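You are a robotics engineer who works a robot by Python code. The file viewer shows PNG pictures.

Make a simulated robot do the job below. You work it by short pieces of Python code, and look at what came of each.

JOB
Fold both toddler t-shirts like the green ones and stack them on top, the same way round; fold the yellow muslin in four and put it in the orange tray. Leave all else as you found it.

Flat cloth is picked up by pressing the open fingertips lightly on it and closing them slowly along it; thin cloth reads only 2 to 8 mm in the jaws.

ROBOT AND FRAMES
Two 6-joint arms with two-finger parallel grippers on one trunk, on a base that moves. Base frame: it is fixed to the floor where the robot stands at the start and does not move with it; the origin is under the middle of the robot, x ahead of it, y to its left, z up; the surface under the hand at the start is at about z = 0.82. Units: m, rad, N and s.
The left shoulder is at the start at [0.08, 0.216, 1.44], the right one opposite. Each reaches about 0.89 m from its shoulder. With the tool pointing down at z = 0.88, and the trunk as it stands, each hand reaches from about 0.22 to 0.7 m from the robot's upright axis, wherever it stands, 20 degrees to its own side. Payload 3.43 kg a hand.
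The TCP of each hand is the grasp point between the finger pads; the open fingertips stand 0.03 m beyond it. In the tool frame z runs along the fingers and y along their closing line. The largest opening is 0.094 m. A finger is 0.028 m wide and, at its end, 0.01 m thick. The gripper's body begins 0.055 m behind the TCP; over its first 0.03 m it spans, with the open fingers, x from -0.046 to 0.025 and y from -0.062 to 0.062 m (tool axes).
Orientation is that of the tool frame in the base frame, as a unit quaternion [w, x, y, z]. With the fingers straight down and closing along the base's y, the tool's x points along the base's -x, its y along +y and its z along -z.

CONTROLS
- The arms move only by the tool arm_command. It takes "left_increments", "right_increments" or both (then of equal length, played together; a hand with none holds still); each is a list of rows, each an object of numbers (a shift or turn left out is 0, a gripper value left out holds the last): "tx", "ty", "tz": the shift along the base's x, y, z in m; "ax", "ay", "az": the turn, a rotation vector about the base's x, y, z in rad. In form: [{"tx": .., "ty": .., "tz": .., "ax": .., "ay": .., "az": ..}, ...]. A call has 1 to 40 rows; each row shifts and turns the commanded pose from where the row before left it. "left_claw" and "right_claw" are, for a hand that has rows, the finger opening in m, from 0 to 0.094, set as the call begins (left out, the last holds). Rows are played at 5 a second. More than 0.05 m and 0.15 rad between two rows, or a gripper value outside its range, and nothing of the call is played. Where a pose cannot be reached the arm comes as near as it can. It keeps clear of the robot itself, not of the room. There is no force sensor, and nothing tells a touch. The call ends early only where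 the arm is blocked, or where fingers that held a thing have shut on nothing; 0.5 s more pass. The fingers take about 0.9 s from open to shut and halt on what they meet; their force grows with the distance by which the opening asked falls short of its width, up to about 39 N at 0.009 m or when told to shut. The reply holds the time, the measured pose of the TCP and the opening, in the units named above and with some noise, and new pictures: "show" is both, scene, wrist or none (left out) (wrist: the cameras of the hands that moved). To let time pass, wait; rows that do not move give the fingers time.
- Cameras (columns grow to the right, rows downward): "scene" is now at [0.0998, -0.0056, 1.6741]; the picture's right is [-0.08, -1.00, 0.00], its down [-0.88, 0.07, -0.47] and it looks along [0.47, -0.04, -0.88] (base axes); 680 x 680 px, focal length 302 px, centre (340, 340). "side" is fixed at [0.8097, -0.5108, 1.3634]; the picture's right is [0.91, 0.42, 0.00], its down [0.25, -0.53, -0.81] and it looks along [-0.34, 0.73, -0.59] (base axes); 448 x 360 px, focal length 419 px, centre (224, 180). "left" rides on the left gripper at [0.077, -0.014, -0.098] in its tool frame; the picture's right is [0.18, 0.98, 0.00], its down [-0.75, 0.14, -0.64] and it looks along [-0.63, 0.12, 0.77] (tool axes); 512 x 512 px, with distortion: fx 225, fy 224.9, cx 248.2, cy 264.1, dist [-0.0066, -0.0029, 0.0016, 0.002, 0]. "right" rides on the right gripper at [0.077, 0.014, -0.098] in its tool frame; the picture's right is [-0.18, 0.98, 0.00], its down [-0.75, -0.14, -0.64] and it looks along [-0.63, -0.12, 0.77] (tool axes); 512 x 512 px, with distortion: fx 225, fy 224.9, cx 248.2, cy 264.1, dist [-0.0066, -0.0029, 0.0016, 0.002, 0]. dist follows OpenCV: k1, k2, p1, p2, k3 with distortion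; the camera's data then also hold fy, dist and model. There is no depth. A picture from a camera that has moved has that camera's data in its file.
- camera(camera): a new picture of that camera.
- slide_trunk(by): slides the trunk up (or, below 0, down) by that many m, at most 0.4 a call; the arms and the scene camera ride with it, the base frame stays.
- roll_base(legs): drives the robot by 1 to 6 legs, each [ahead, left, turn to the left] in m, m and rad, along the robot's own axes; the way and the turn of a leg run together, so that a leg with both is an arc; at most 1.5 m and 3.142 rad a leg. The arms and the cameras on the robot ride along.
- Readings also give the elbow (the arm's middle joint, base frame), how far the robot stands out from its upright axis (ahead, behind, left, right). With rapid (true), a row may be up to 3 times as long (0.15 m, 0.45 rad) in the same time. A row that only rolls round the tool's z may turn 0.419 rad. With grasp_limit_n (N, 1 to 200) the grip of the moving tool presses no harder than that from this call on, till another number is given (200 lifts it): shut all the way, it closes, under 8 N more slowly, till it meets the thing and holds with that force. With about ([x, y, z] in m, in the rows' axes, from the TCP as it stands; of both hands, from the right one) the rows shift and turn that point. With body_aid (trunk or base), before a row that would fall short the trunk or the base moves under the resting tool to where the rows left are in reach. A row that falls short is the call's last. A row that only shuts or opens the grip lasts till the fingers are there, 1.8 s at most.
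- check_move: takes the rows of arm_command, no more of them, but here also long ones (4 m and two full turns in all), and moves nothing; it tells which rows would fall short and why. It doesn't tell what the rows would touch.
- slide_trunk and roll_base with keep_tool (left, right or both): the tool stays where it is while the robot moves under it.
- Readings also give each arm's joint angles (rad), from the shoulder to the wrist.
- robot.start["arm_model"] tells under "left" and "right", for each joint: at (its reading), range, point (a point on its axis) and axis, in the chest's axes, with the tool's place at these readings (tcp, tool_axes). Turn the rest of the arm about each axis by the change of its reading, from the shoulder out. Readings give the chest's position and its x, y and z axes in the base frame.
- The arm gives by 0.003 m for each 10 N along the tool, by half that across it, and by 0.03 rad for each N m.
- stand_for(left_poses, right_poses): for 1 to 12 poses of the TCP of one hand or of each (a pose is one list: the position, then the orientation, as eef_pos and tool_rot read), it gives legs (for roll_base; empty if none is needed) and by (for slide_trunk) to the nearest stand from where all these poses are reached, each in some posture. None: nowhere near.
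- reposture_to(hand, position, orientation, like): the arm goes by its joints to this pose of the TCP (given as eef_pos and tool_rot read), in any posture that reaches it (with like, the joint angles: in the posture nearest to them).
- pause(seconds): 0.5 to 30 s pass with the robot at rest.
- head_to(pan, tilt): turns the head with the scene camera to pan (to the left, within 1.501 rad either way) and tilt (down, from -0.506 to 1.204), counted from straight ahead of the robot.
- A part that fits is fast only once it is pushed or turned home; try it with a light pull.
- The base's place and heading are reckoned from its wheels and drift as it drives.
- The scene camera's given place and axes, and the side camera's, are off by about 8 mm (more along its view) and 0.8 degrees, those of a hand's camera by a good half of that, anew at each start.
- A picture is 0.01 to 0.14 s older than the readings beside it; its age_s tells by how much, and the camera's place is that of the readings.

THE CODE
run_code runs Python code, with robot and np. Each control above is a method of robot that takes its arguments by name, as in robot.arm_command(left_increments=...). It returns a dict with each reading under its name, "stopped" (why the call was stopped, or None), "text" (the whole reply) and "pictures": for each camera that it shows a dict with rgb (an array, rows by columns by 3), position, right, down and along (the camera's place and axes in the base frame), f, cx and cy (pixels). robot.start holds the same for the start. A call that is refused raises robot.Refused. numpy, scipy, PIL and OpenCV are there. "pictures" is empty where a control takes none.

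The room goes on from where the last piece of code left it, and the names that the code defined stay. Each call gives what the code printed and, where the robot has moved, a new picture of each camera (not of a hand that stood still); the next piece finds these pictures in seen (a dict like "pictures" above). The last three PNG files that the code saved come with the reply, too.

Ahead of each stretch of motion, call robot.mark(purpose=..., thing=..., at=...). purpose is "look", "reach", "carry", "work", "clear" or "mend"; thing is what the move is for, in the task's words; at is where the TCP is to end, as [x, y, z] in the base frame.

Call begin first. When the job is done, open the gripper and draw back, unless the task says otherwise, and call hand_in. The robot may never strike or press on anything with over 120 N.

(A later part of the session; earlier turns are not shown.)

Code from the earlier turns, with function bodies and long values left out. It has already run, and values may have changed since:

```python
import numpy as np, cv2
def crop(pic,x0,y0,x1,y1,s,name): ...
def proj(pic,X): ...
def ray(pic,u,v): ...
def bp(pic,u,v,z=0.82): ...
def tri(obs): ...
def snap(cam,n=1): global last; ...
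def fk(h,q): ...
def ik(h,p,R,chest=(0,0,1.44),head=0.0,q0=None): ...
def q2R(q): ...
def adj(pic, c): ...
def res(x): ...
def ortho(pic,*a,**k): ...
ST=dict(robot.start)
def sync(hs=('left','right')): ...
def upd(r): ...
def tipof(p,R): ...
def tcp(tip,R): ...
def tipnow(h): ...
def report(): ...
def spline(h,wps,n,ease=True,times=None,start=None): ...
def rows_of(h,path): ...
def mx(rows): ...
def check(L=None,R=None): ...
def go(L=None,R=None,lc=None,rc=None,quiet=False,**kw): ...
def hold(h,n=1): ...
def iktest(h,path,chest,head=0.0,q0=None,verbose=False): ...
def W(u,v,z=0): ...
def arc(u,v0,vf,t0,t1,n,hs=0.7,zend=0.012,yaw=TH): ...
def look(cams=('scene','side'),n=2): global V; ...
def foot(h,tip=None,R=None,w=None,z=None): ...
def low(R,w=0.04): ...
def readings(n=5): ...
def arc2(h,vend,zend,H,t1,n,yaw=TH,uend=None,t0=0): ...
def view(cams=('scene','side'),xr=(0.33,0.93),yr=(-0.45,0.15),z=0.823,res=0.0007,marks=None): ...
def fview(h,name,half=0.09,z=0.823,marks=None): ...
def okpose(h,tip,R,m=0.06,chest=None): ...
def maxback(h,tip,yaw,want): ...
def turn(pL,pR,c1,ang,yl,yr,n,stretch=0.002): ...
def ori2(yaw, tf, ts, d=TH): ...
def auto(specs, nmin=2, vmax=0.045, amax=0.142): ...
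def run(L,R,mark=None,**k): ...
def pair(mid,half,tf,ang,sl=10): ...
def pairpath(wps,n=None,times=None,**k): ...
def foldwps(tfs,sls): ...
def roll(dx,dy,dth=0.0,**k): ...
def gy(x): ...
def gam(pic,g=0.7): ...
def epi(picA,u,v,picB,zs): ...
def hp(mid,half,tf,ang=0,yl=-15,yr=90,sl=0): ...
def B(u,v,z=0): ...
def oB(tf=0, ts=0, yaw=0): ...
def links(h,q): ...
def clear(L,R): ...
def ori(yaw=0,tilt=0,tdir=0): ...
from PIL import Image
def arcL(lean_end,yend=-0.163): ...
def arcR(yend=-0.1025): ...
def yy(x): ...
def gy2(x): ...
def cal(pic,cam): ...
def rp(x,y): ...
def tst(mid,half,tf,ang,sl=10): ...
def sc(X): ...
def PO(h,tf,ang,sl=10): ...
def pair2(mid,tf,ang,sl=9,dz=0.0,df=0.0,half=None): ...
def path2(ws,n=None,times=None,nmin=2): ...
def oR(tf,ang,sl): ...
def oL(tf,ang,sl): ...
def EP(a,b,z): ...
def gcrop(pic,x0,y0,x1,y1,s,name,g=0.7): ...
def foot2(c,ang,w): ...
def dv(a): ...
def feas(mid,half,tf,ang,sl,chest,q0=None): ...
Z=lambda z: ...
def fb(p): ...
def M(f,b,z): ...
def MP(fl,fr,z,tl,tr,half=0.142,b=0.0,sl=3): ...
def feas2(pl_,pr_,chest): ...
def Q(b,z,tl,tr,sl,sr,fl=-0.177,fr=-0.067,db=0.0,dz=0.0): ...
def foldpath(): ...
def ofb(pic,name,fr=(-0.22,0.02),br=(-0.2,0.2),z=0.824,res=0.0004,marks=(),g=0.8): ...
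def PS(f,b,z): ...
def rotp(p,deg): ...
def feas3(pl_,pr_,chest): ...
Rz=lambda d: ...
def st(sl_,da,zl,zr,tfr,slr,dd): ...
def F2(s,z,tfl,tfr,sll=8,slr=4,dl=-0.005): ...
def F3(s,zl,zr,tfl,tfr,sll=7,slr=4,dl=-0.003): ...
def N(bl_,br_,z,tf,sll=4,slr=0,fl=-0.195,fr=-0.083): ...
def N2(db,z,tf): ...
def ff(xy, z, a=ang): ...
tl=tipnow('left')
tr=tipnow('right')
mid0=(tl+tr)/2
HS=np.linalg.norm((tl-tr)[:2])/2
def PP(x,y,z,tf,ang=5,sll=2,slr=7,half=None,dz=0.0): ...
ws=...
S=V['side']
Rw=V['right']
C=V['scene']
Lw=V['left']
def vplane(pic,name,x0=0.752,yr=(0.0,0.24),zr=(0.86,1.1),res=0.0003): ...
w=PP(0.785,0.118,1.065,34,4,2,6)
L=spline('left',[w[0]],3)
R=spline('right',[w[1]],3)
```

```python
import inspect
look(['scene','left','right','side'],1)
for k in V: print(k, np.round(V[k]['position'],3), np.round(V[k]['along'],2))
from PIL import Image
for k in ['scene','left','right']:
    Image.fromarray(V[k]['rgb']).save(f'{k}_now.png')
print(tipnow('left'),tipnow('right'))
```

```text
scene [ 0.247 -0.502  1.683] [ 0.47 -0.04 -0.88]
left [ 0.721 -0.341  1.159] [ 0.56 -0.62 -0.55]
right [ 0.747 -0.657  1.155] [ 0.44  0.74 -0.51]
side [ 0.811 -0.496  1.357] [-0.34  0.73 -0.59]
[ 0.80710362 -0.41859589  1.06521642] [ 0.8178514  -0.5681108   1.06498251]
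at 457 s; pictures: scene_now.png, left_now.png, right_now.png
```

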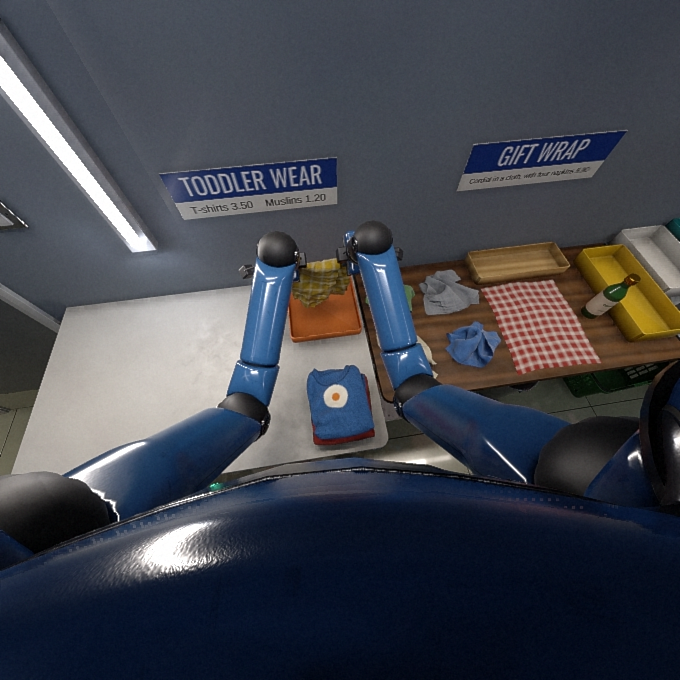

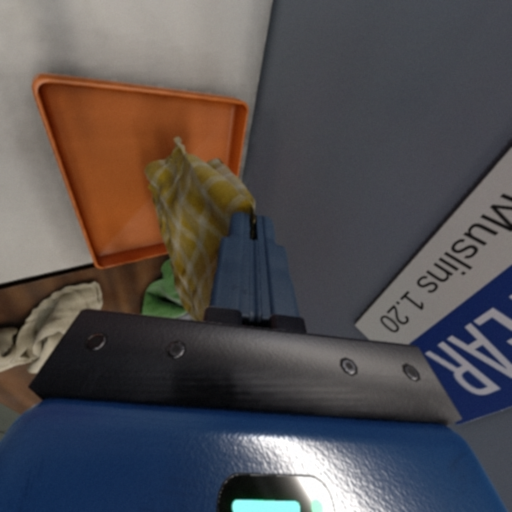

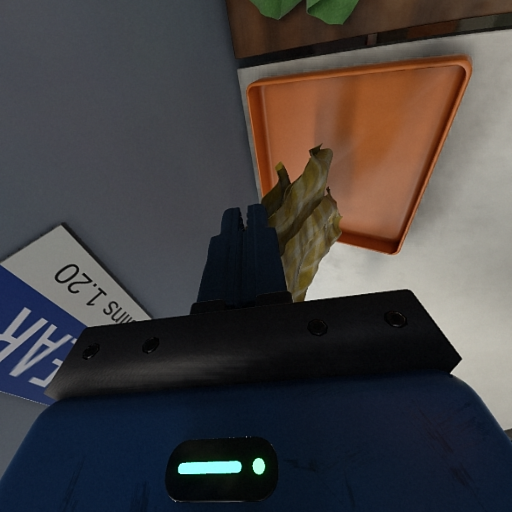

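```python
def yc(x): return -0.490+ (x-0.831)*np.tan(np.radians(3.7)) -0.003
ch=np.array(ST['chest position'])
ws=[PP(0.875,yc(0.875),1.045,35,4,2,6),PP(0.918,yc(0.918),1.005,35,4,2,6),PP(0.895,yc(0.895),0.972,33,4,2,6),PP(0.852,yc(0.852),0.935,28,4,2,6),PP(0.812,yc(0.812),0.895,22,4,2,6),PP(0.778,yc(0.778),0.862,16,4,2,6),PP(0.760,yc(0.76),0.838,12,4,2,6)]
for w in ws: print(np.round(w[0][0],3),np.round(w[1][0],3),feas3(w[0],w[1],ch))
L=spline('left',[w[0] for w in ws],24); R=spline('right',[w[1] for w in ws],24)
print(check(L,R)['text'][:600]); print(clear(L,R))
gcrop(V['scene'],260,230,400,370,6,'sc.png',20)
```

```text
[ 0.87  -0.415  1.045] [ 0.88  -0.565  1.045] ([0.63, 0.66], 0.079, (3, 3))
[ 0.913 -0.412  1.005] [ 0.923 -0.562  1.005] ([0.83, 0.87], 0.079, (3, 3))
[ 0.89  -0.414  0.972] [ 0.9   -0.564  0.972] ([0.84, 0.88], 0.079, (3, 3))
[ 0.847 -0.417  0.935] [ 0.857 -0.567  0.935] ([0.78, 0.82], 0.079, (3, 3))
[ 0.807 -0.419  0.895] [ 0.817 -0.569  0.895] ([0.74, 0.77], 0.079, (3, 3))
[ 0.773 -0.421  0.862] [ 0.783 -0.572  0.862] ([0.71, 0.73], 0.079, (3, 3))
[ 0.755 -0.423  0.838] [ 0.765 -0.573  0.838] ([0.71, 0.73], 0.079, (3, 3))
{'left_increments': (np.float64(0.02), np.float64(0.032)), 'right_increments': (np.float64(0.02), np.float64(0.032))}
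every row is in reach
every row is in reach
[0.078 0.078 0.079 0.079 0.079 0.079 0.079 0.079 0.079 0.079 0.079 0.079
 0.079 0.079 0.079 0.079 0.079 0.079 0.079 0.079 0.079 0.079 0.079 0.079]
at 457 s; pictures: scene, side, sc.png
```

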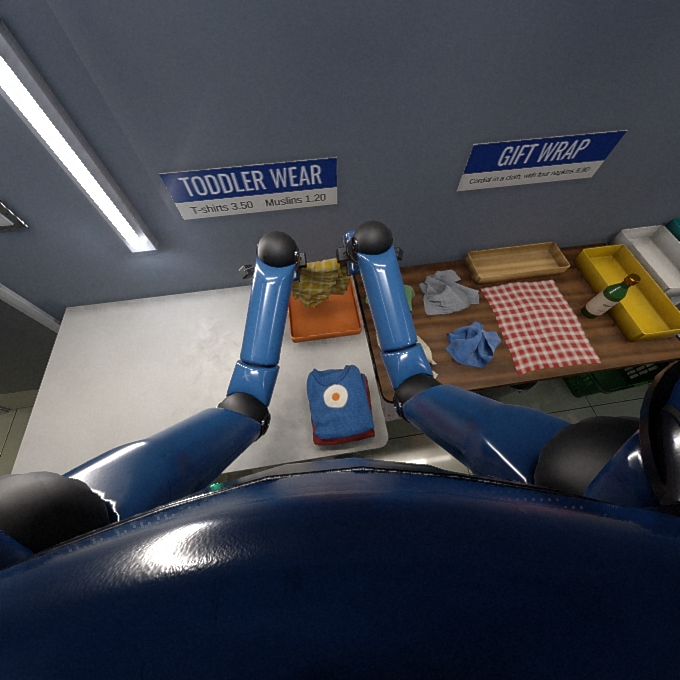

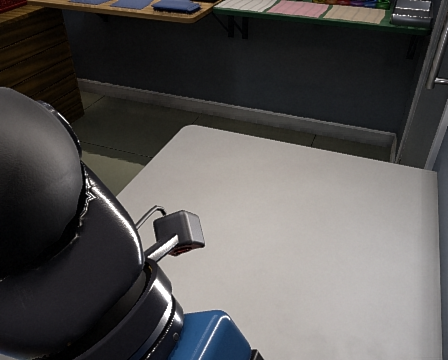

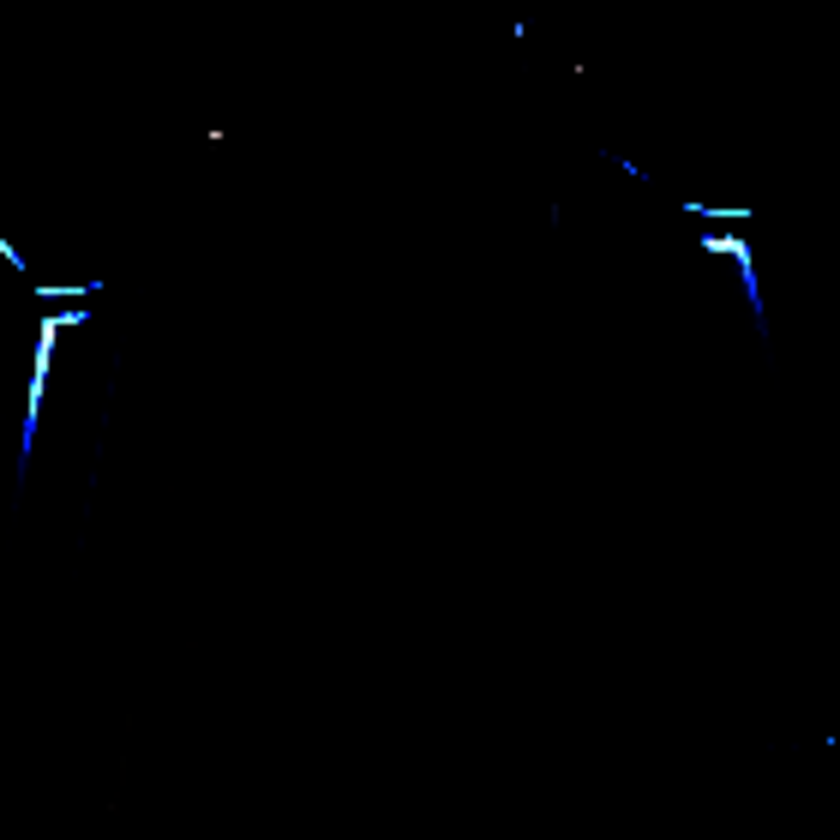

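```python
ws=[PP(0.872,yc(0.872),1.048,35,4,2,6),PP(0.916,yc(0.916),1.005,35,4,2,6)]
L=spline('left',[w[0] for w in ws],9); R=spline('right',[w[1] for w in ws],9)
r=run(L,R,('carry','yellow muslin'))
report()
look(['scene','left','right'],2)
gcrop(V['scene'],260,230,400,370,6,'sc.png',0.8)
gcrop(V['left'],20,60,320,360,3,'l.png',0.8)
gcrop(V['right'],200,40,500,340,3,'r.png',0.7)
```

```text
{'left_increments': (np.float64(0.016), np.float64(0.004)), 'right_increments': (np.float64(0.016), np.float64(0.004))}
every row is in reach
left tip [ 0.9106 -0.4116  1.0047] err mm [-0.1  0.9 -0.3] rot err 0.001 w 0.0027 q [-0.251, 0.637, 0.0, 1.136, -0.154, -1.18, -1.255]
right tip [ 0.9209 -0.5616  1.0056] err mm [-0.3  1.1  0.7] rot err 0.004 w 0.0034 q [-0.192, 0.653, 0.0, 1.108, 0.028, -1.147, -1.477]
t 459.5 stopped None chest [0.1506, -0.4942, 1.4395] base [0.1491, -0.4975, 0.01]
left tip [ 0.9106 -0.4116  1.0047] err mm [-0.1  0.9 -0.3] rot err 0.001 w 0.0027 q [-0.251, 0.637, 0.0, 1.136, -0.154, -1.18, -1.255]
right tip [ 0.9209 -0.5616  1.0056] err mm [-0.3  1.1  0.7] rot err 0.004 w 0.0034 q [-0.192, 0.653, 0.0, 1.108, 0.028, -1.147, -1.477]
t 459.5 stopped None chest [0.1506, -0.4942, 1.4395] base [0.1491, -0.4975, 0.01]
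at 460 s; pictures: scene, right, left, side, sc.png, l.png, r.png
```

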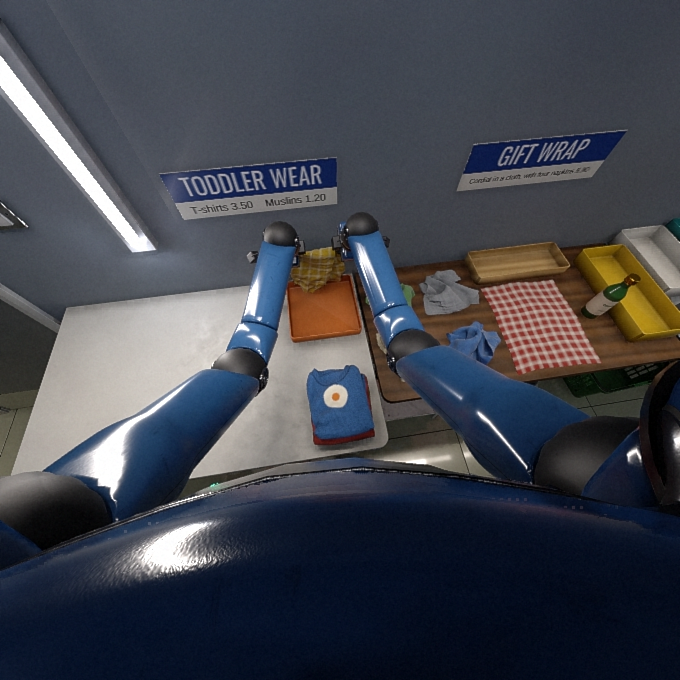

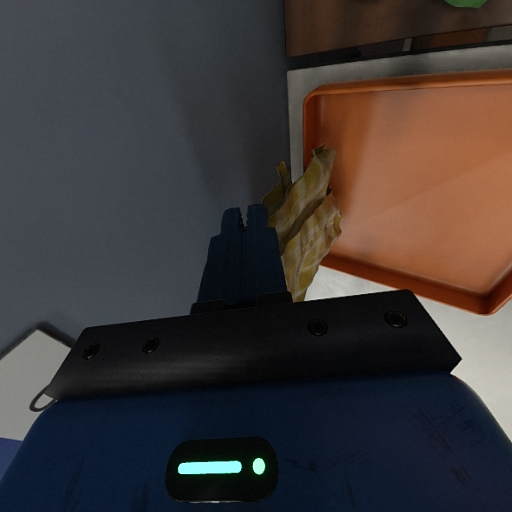

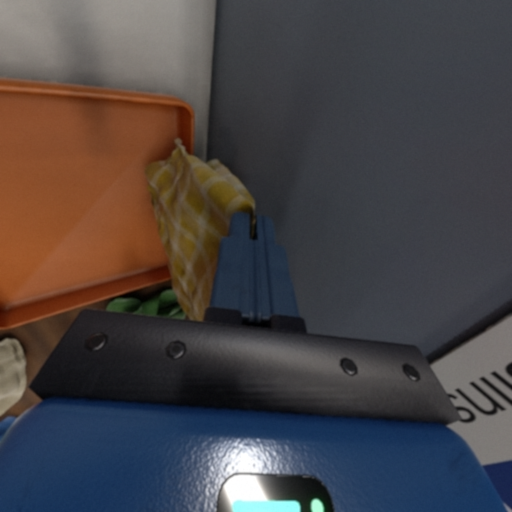

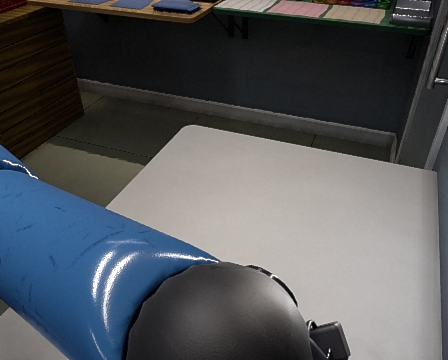

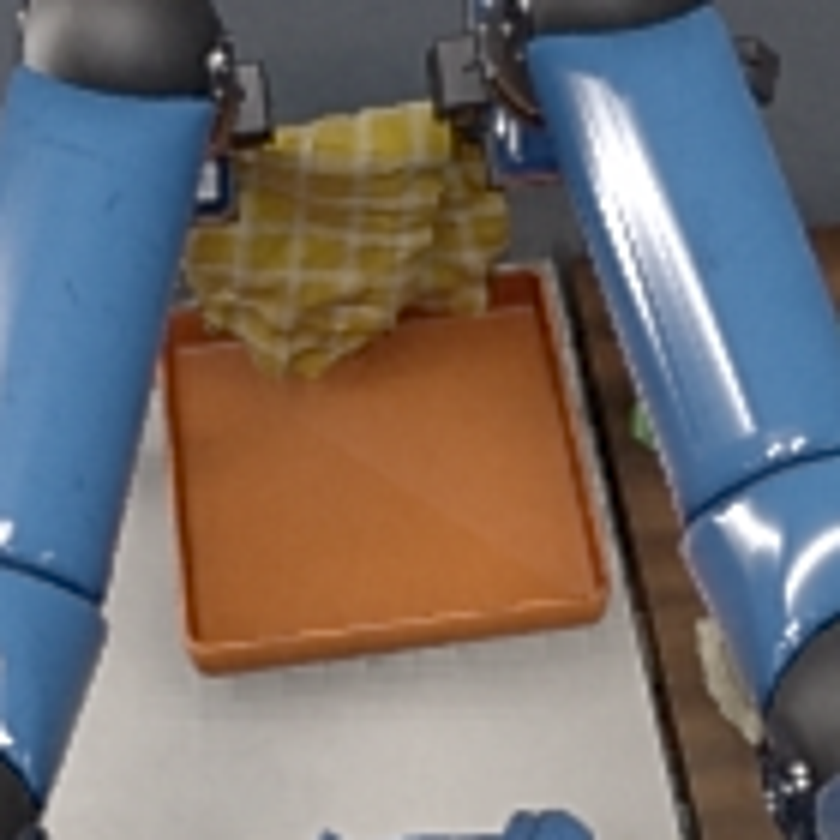

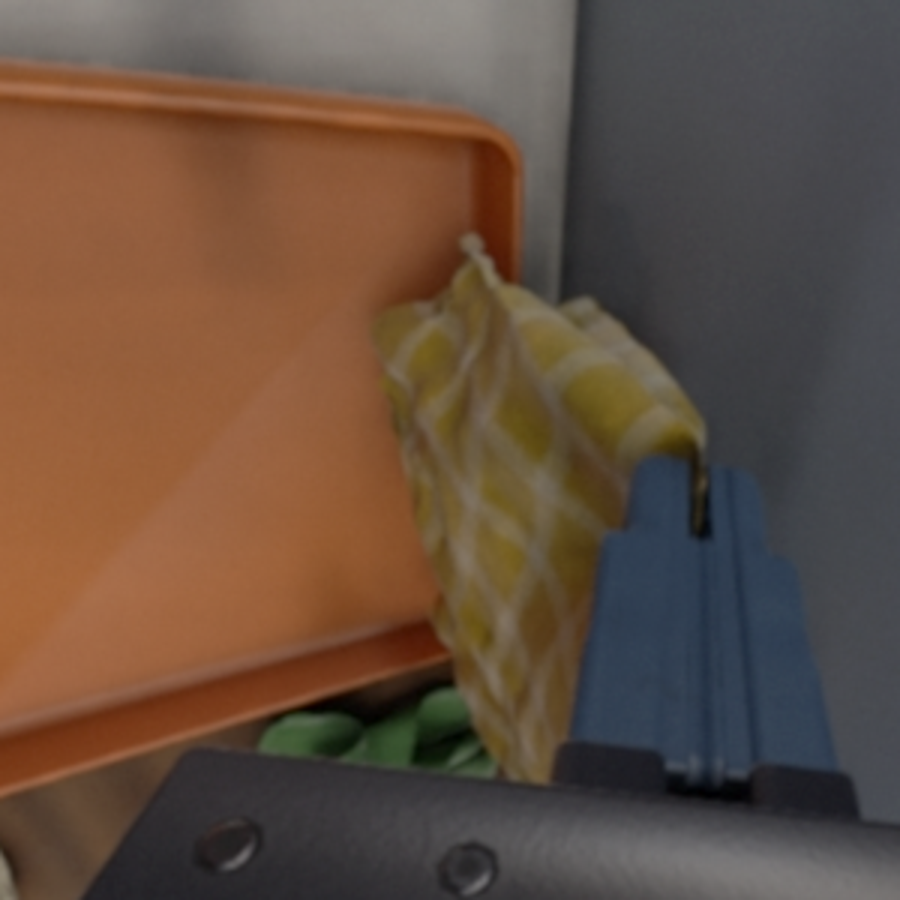

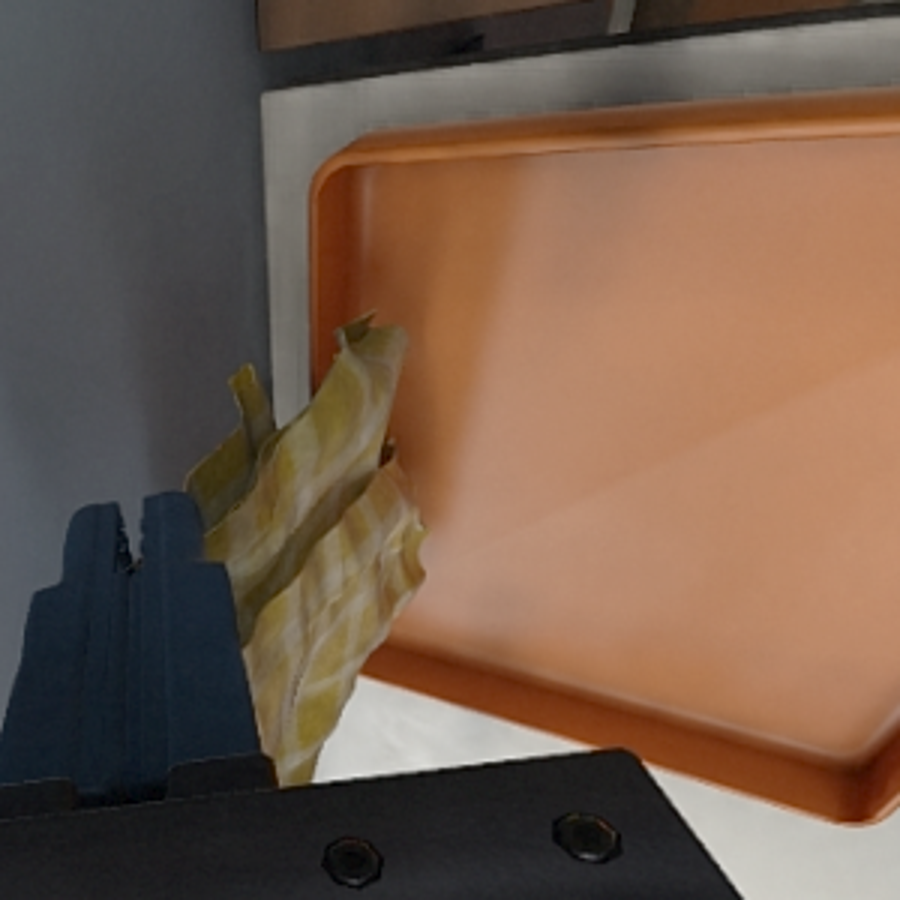

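```python
def yc(x): return -0.490+ (x-0.831)*np.tan(np.radians(3.7)) -0.005
ws=[PP(0.908,yc(0.908),0.982,34,4,2,6),PP(0.885,yc(0.885),0.958,32,4,2,6),PP(0.850,yc(0.850),0.928,27,4,2,6),PP(0.82,yc(0.82),0.900,22,4,2,6)]
L=spline('left',[w[0] for w in ws],12); R=spline('right',[w[1] for w in ws],12)
r=run(L,R,('carry','yellow muslin'))
look(['scene','left','right'],2)
gcrop(V['scene'],260,230,400,370,6,'sc.png',0.8)
gcrop(V['left'],60,60,400,400,3,'l.png',0.8)
gcrop(V['right'],130,40,470,380,3,'r.png',0.7)
```

```text
{'left_increments': (np.float64(0.015), np.float64(0.028)), 'right_increments': (np.float64(0.015), np.float64(0.028))}
every row is in reach
left tip [ 0.8145 -0.4196  0.9   ] err mm [-0.3  1.2  0. ] rot err 0.005 w 0.0027 q [-0.281, 0.471, 0.0, 1.168, -0.091, -1.264, -1.225]
right tip [ 0.8255 -0.5703  0.9004] err mm [0.3 0.4 0.4] rot err 0.004 w 0.0034 q [-0.199, 0.476, 0.0, 1.155, 0.056, -1.239, -1.461]
t 463.2 stopped None chest [0.1506, -0.4942, 1.4395] base [0.1491, -0.4975, 0.01]
at 463 s; pictures: scene, right, left, side, sc.png, l.png, r.png
```

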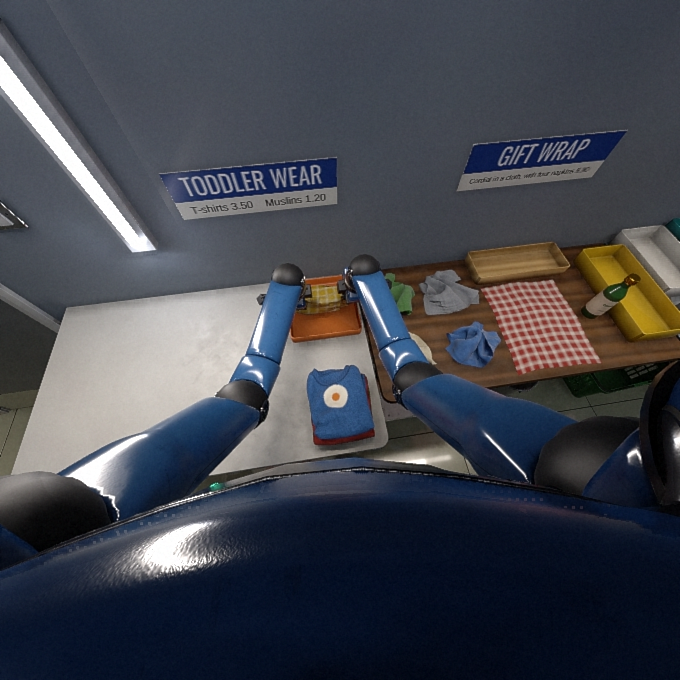

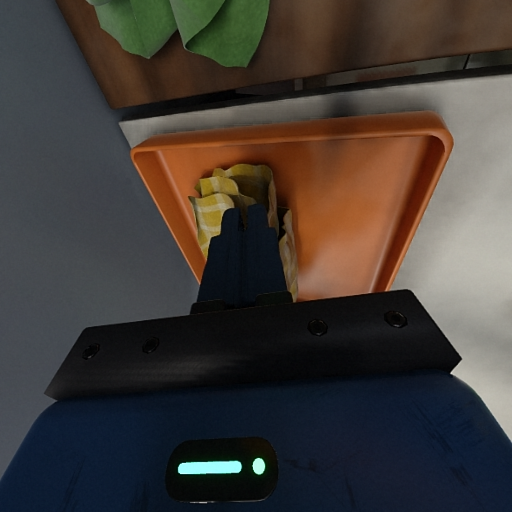

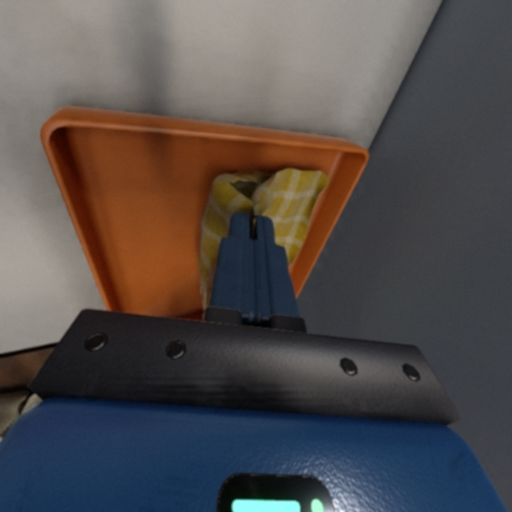

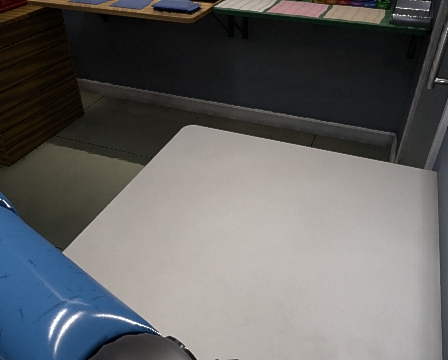

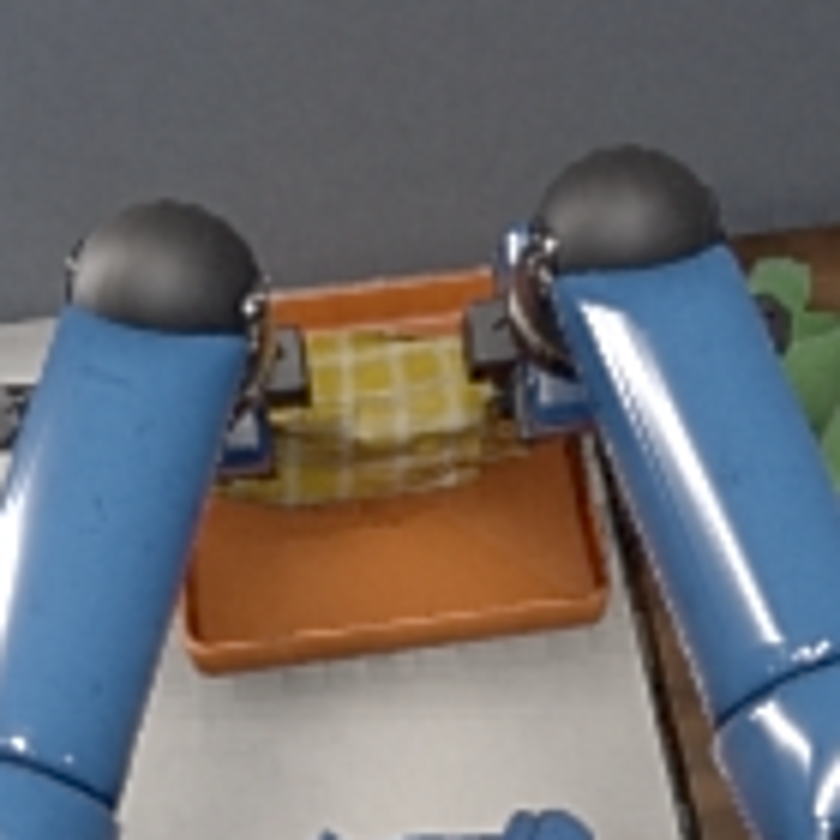

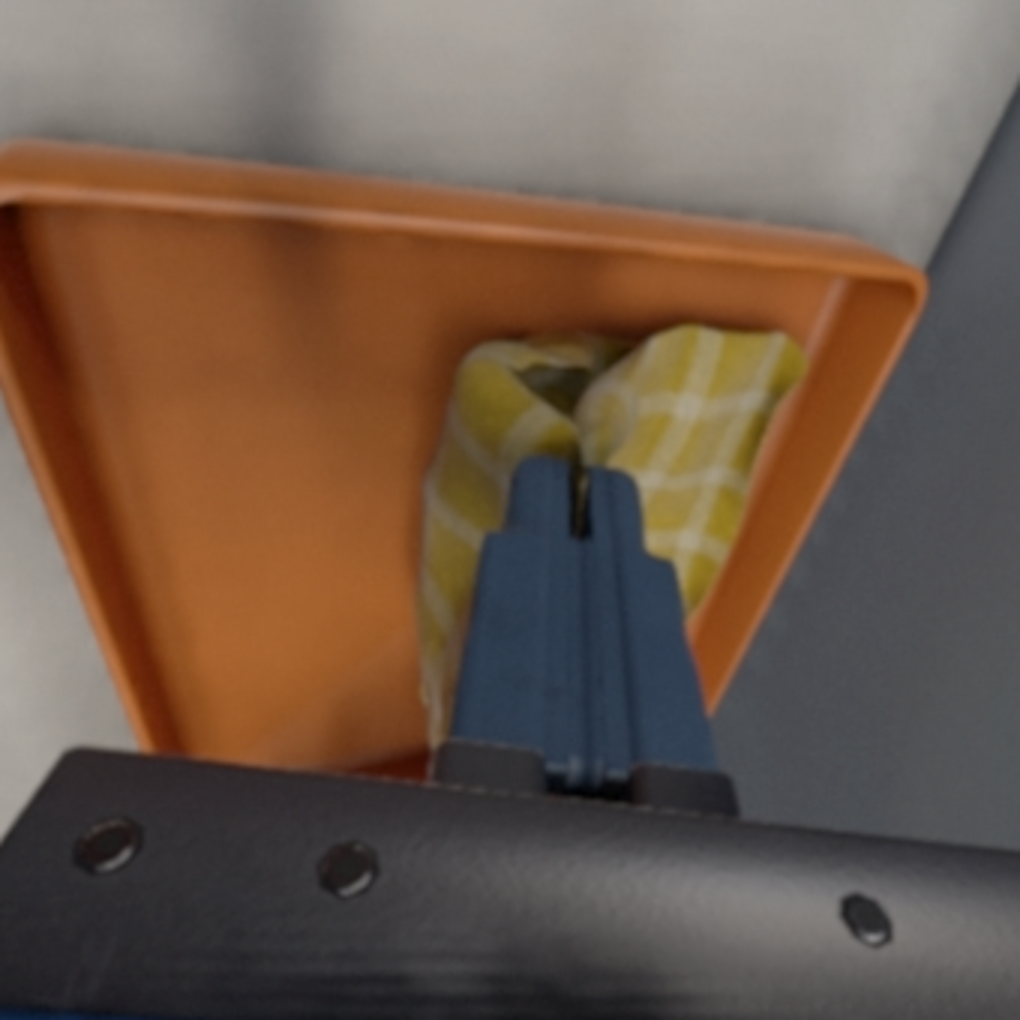

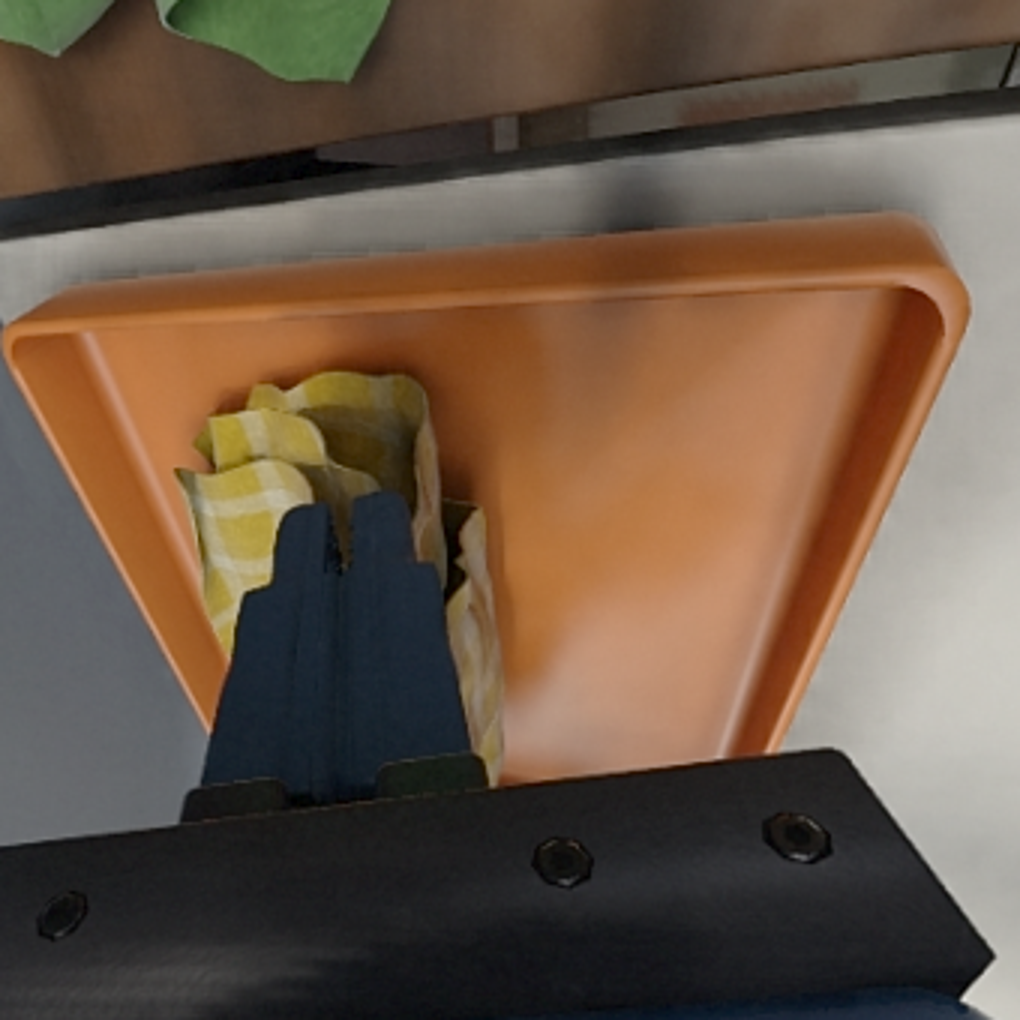

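```python
for nm,(u,v) in dict(le=(680,325),lfar=(800,350),lnear=(480,345)).items():
    print(nm,np.round(bp(V['left'],60+u/3,60+v/3,0.832),3))
for nm,(u,v) in dict(rim_nl=(5,205),rim_fl=(915,275),rim_m=(500,240)).items():
    print(nm,np.round(bp(V['left'],60+u/3,60+v/3,0.86),3))
for nm,(u,v) in dict(re=(340,372),c1=(255,385),c2=(205,420),c3=(178,468),nb=(480,505)).items():
    print(nm,np.round(bp(V['right'],130+u/3,40+v/3,0.832),3))
for nm,(u,v) in dict(rim_fr=(10,335),rim_nr=(950,285),rim_m=(500,303)).items():
    print(nm,np.round(bp(V['right'],130+u/3,40+v/3,0.86),3))
```

```text
le [ 0.876 -0.397  0.832]
lfar [ 0.927 -0.4    0.832]
lnear [ 0.815 -0.409  0.832]
rim_nl [ 0.719 -0.383  0.86 ]
rim_fl [ 0.927 -0.366  0.86 ]
rim_m [ 0.805 -0.376  0.86 ]
re [ 0.855 -0.577  0.832]
c1 [ 0.884 -0.572  0.832]
c2 [ 0.906 -0.559  0.832]
c3 [ 0.923 -0.54   0.832]
nb [ 0.815 -0.538  0.832]
rim_fr [ 0.94  -0.597  0.86 ]
rim_nr [ 0.732 -0.61   0.86 ]
rim_m [ 0.805 -0.606  0.86 ]
at 463 s; pictures: none, as the robot has not moved
```

```python
ws=[PP(0.792,yc(0.792),0.884,18,4,2,6),PP(0.770,yc(0.770),0.862,14,4,2,6),PP(0.761,yc(0.761),0.843,12,4,2,6)]
L=spline('left',[w[0] for w in ws],9); R=spline('right',[w[1] for w in ws],9)
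r=run(L,R,('carry','yellow muslin'))
look(['scene','left','right'],2)
gcrop(V['scene'],260,230,400,370,6,'sc.png',0.8)
gcrop(V['left'],100,80,440,420,3,'l.png',0.8)
gcrop(V['right'],70,60,410,400,3,'r.png',0.7)
```

```text
{'left_increments': (np.float64(0.011), np.float64(0.026)), 'right_increments': (np.float64(0.011), np.float64(0.026))}
every row is in reach
left tip [ 0.7555 -0.4239  0.8433] err mm [-0.2  0.7  0.3] rot err 0.007 w 0.0027 q [-0.295, 0.422, 0.0, 1.105, -0.037, -1.318, -1.21]
right tip [ 0.7665 -0.5737  0.8432] err mm [0.2 0.8 0.2] rot err 0.005 w 0.0034 q [-0.206, 0.424, 0.0, 1.098, 0.08, -1.299, -1.452]
t 465.5 stopped None chest [0.1509, -0.4941, 1.4395] base [0.1491, -0.4975, 0.01]
at 465 s; pictures: scene, right, left, side, sc.png, l.png, r.png
```

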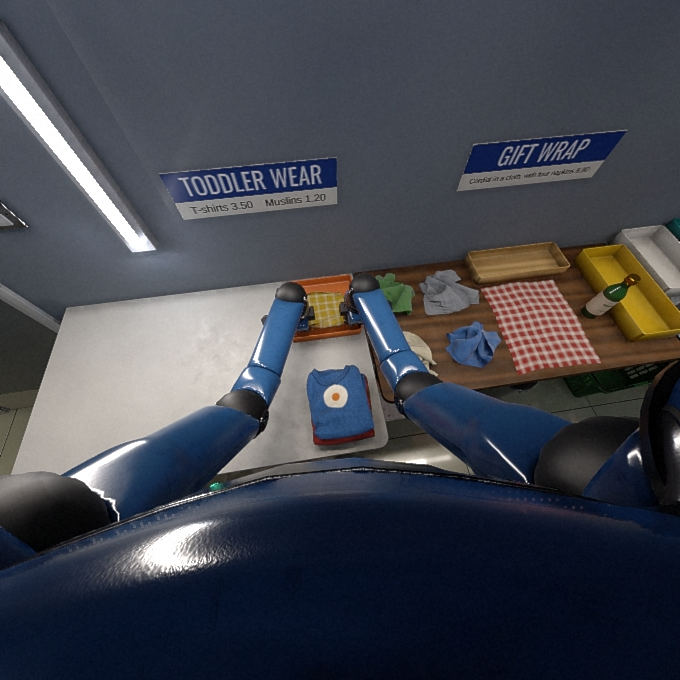

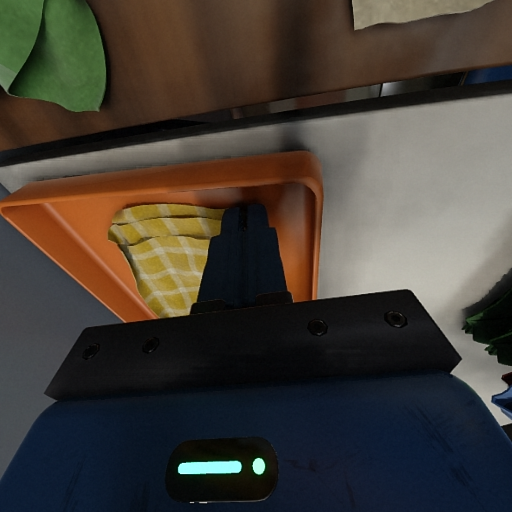

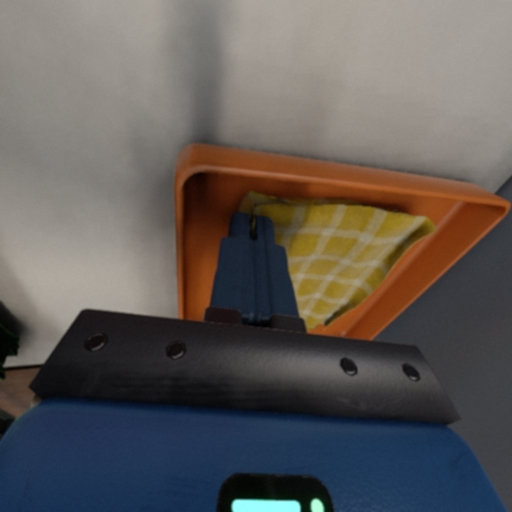

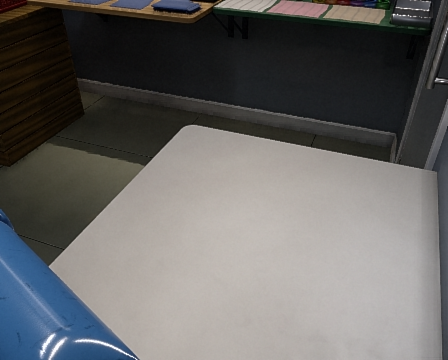

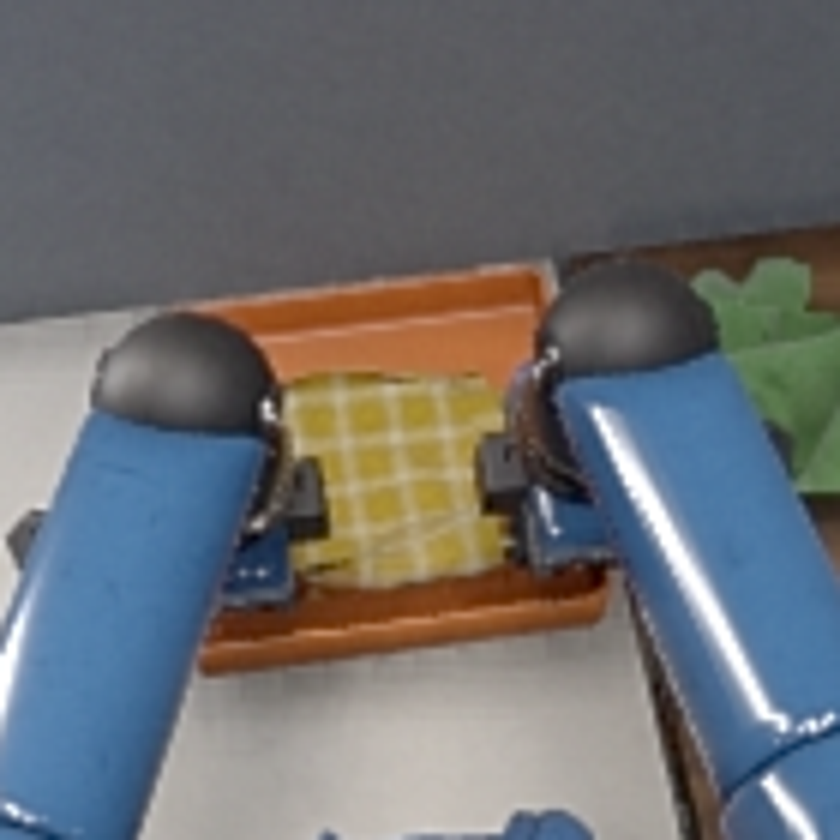

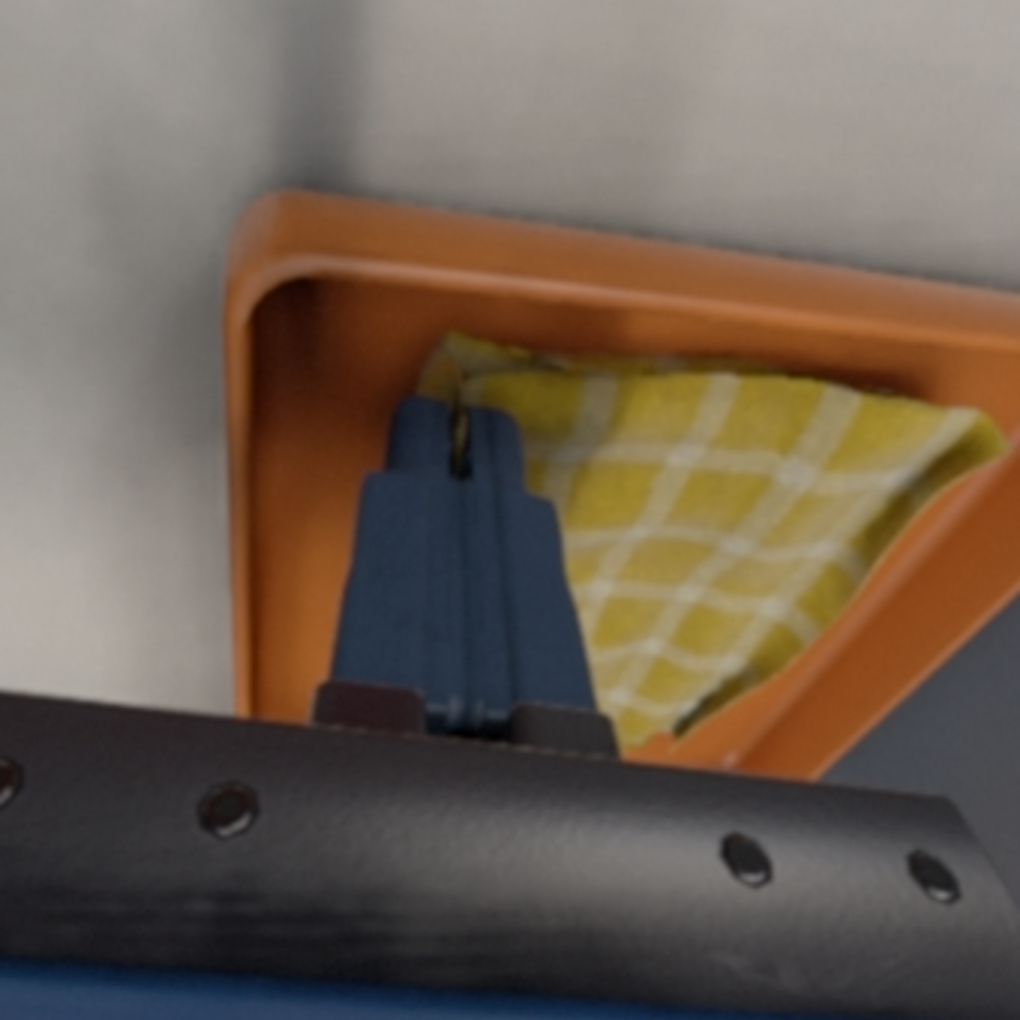

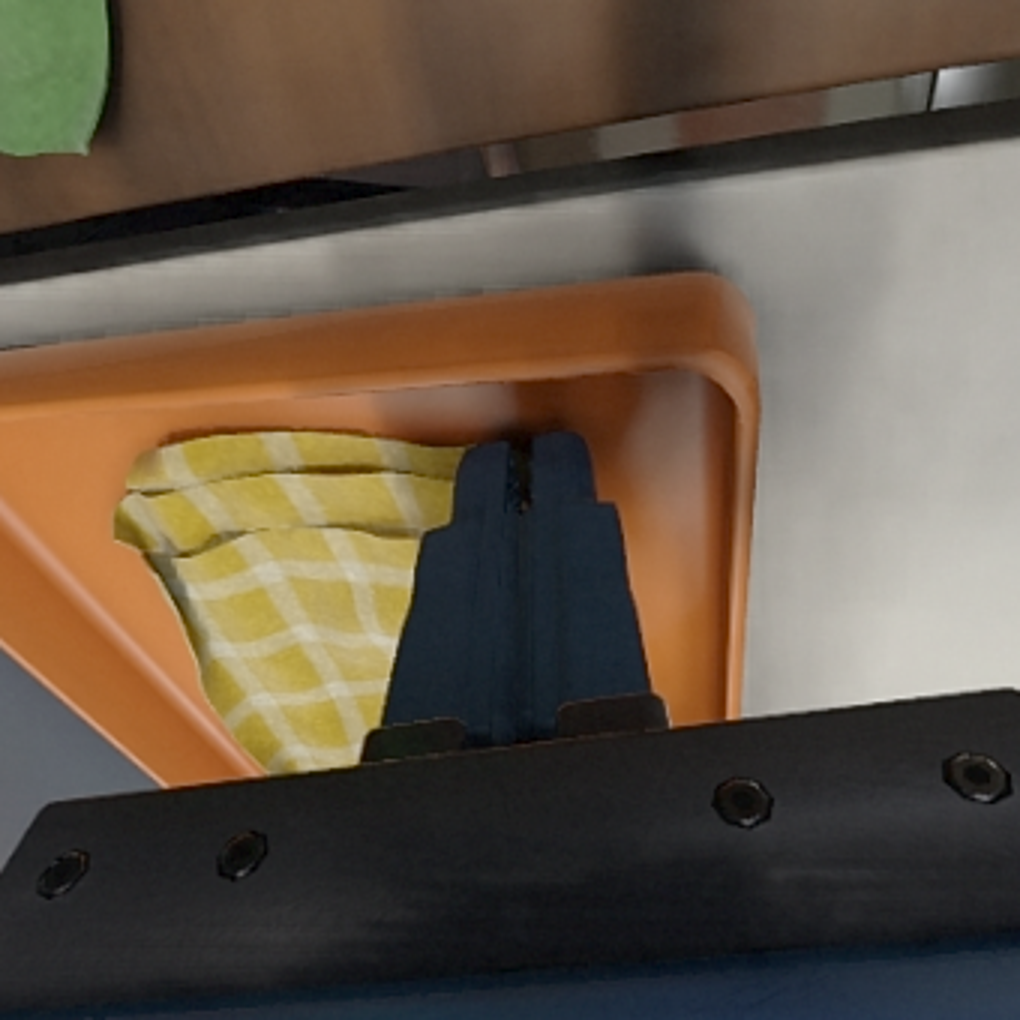

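```python
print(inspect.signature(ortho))
for c in ('left','right','scene'):
    ortho(V[c],f'o_{c}.png',(0.70,0.97),(-0.63,-0.35),0.833,0.0003,0.02)
```

```text
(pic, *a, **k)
at 465 s; pictures: o_left.png, o_right.png, o_scene.png
```

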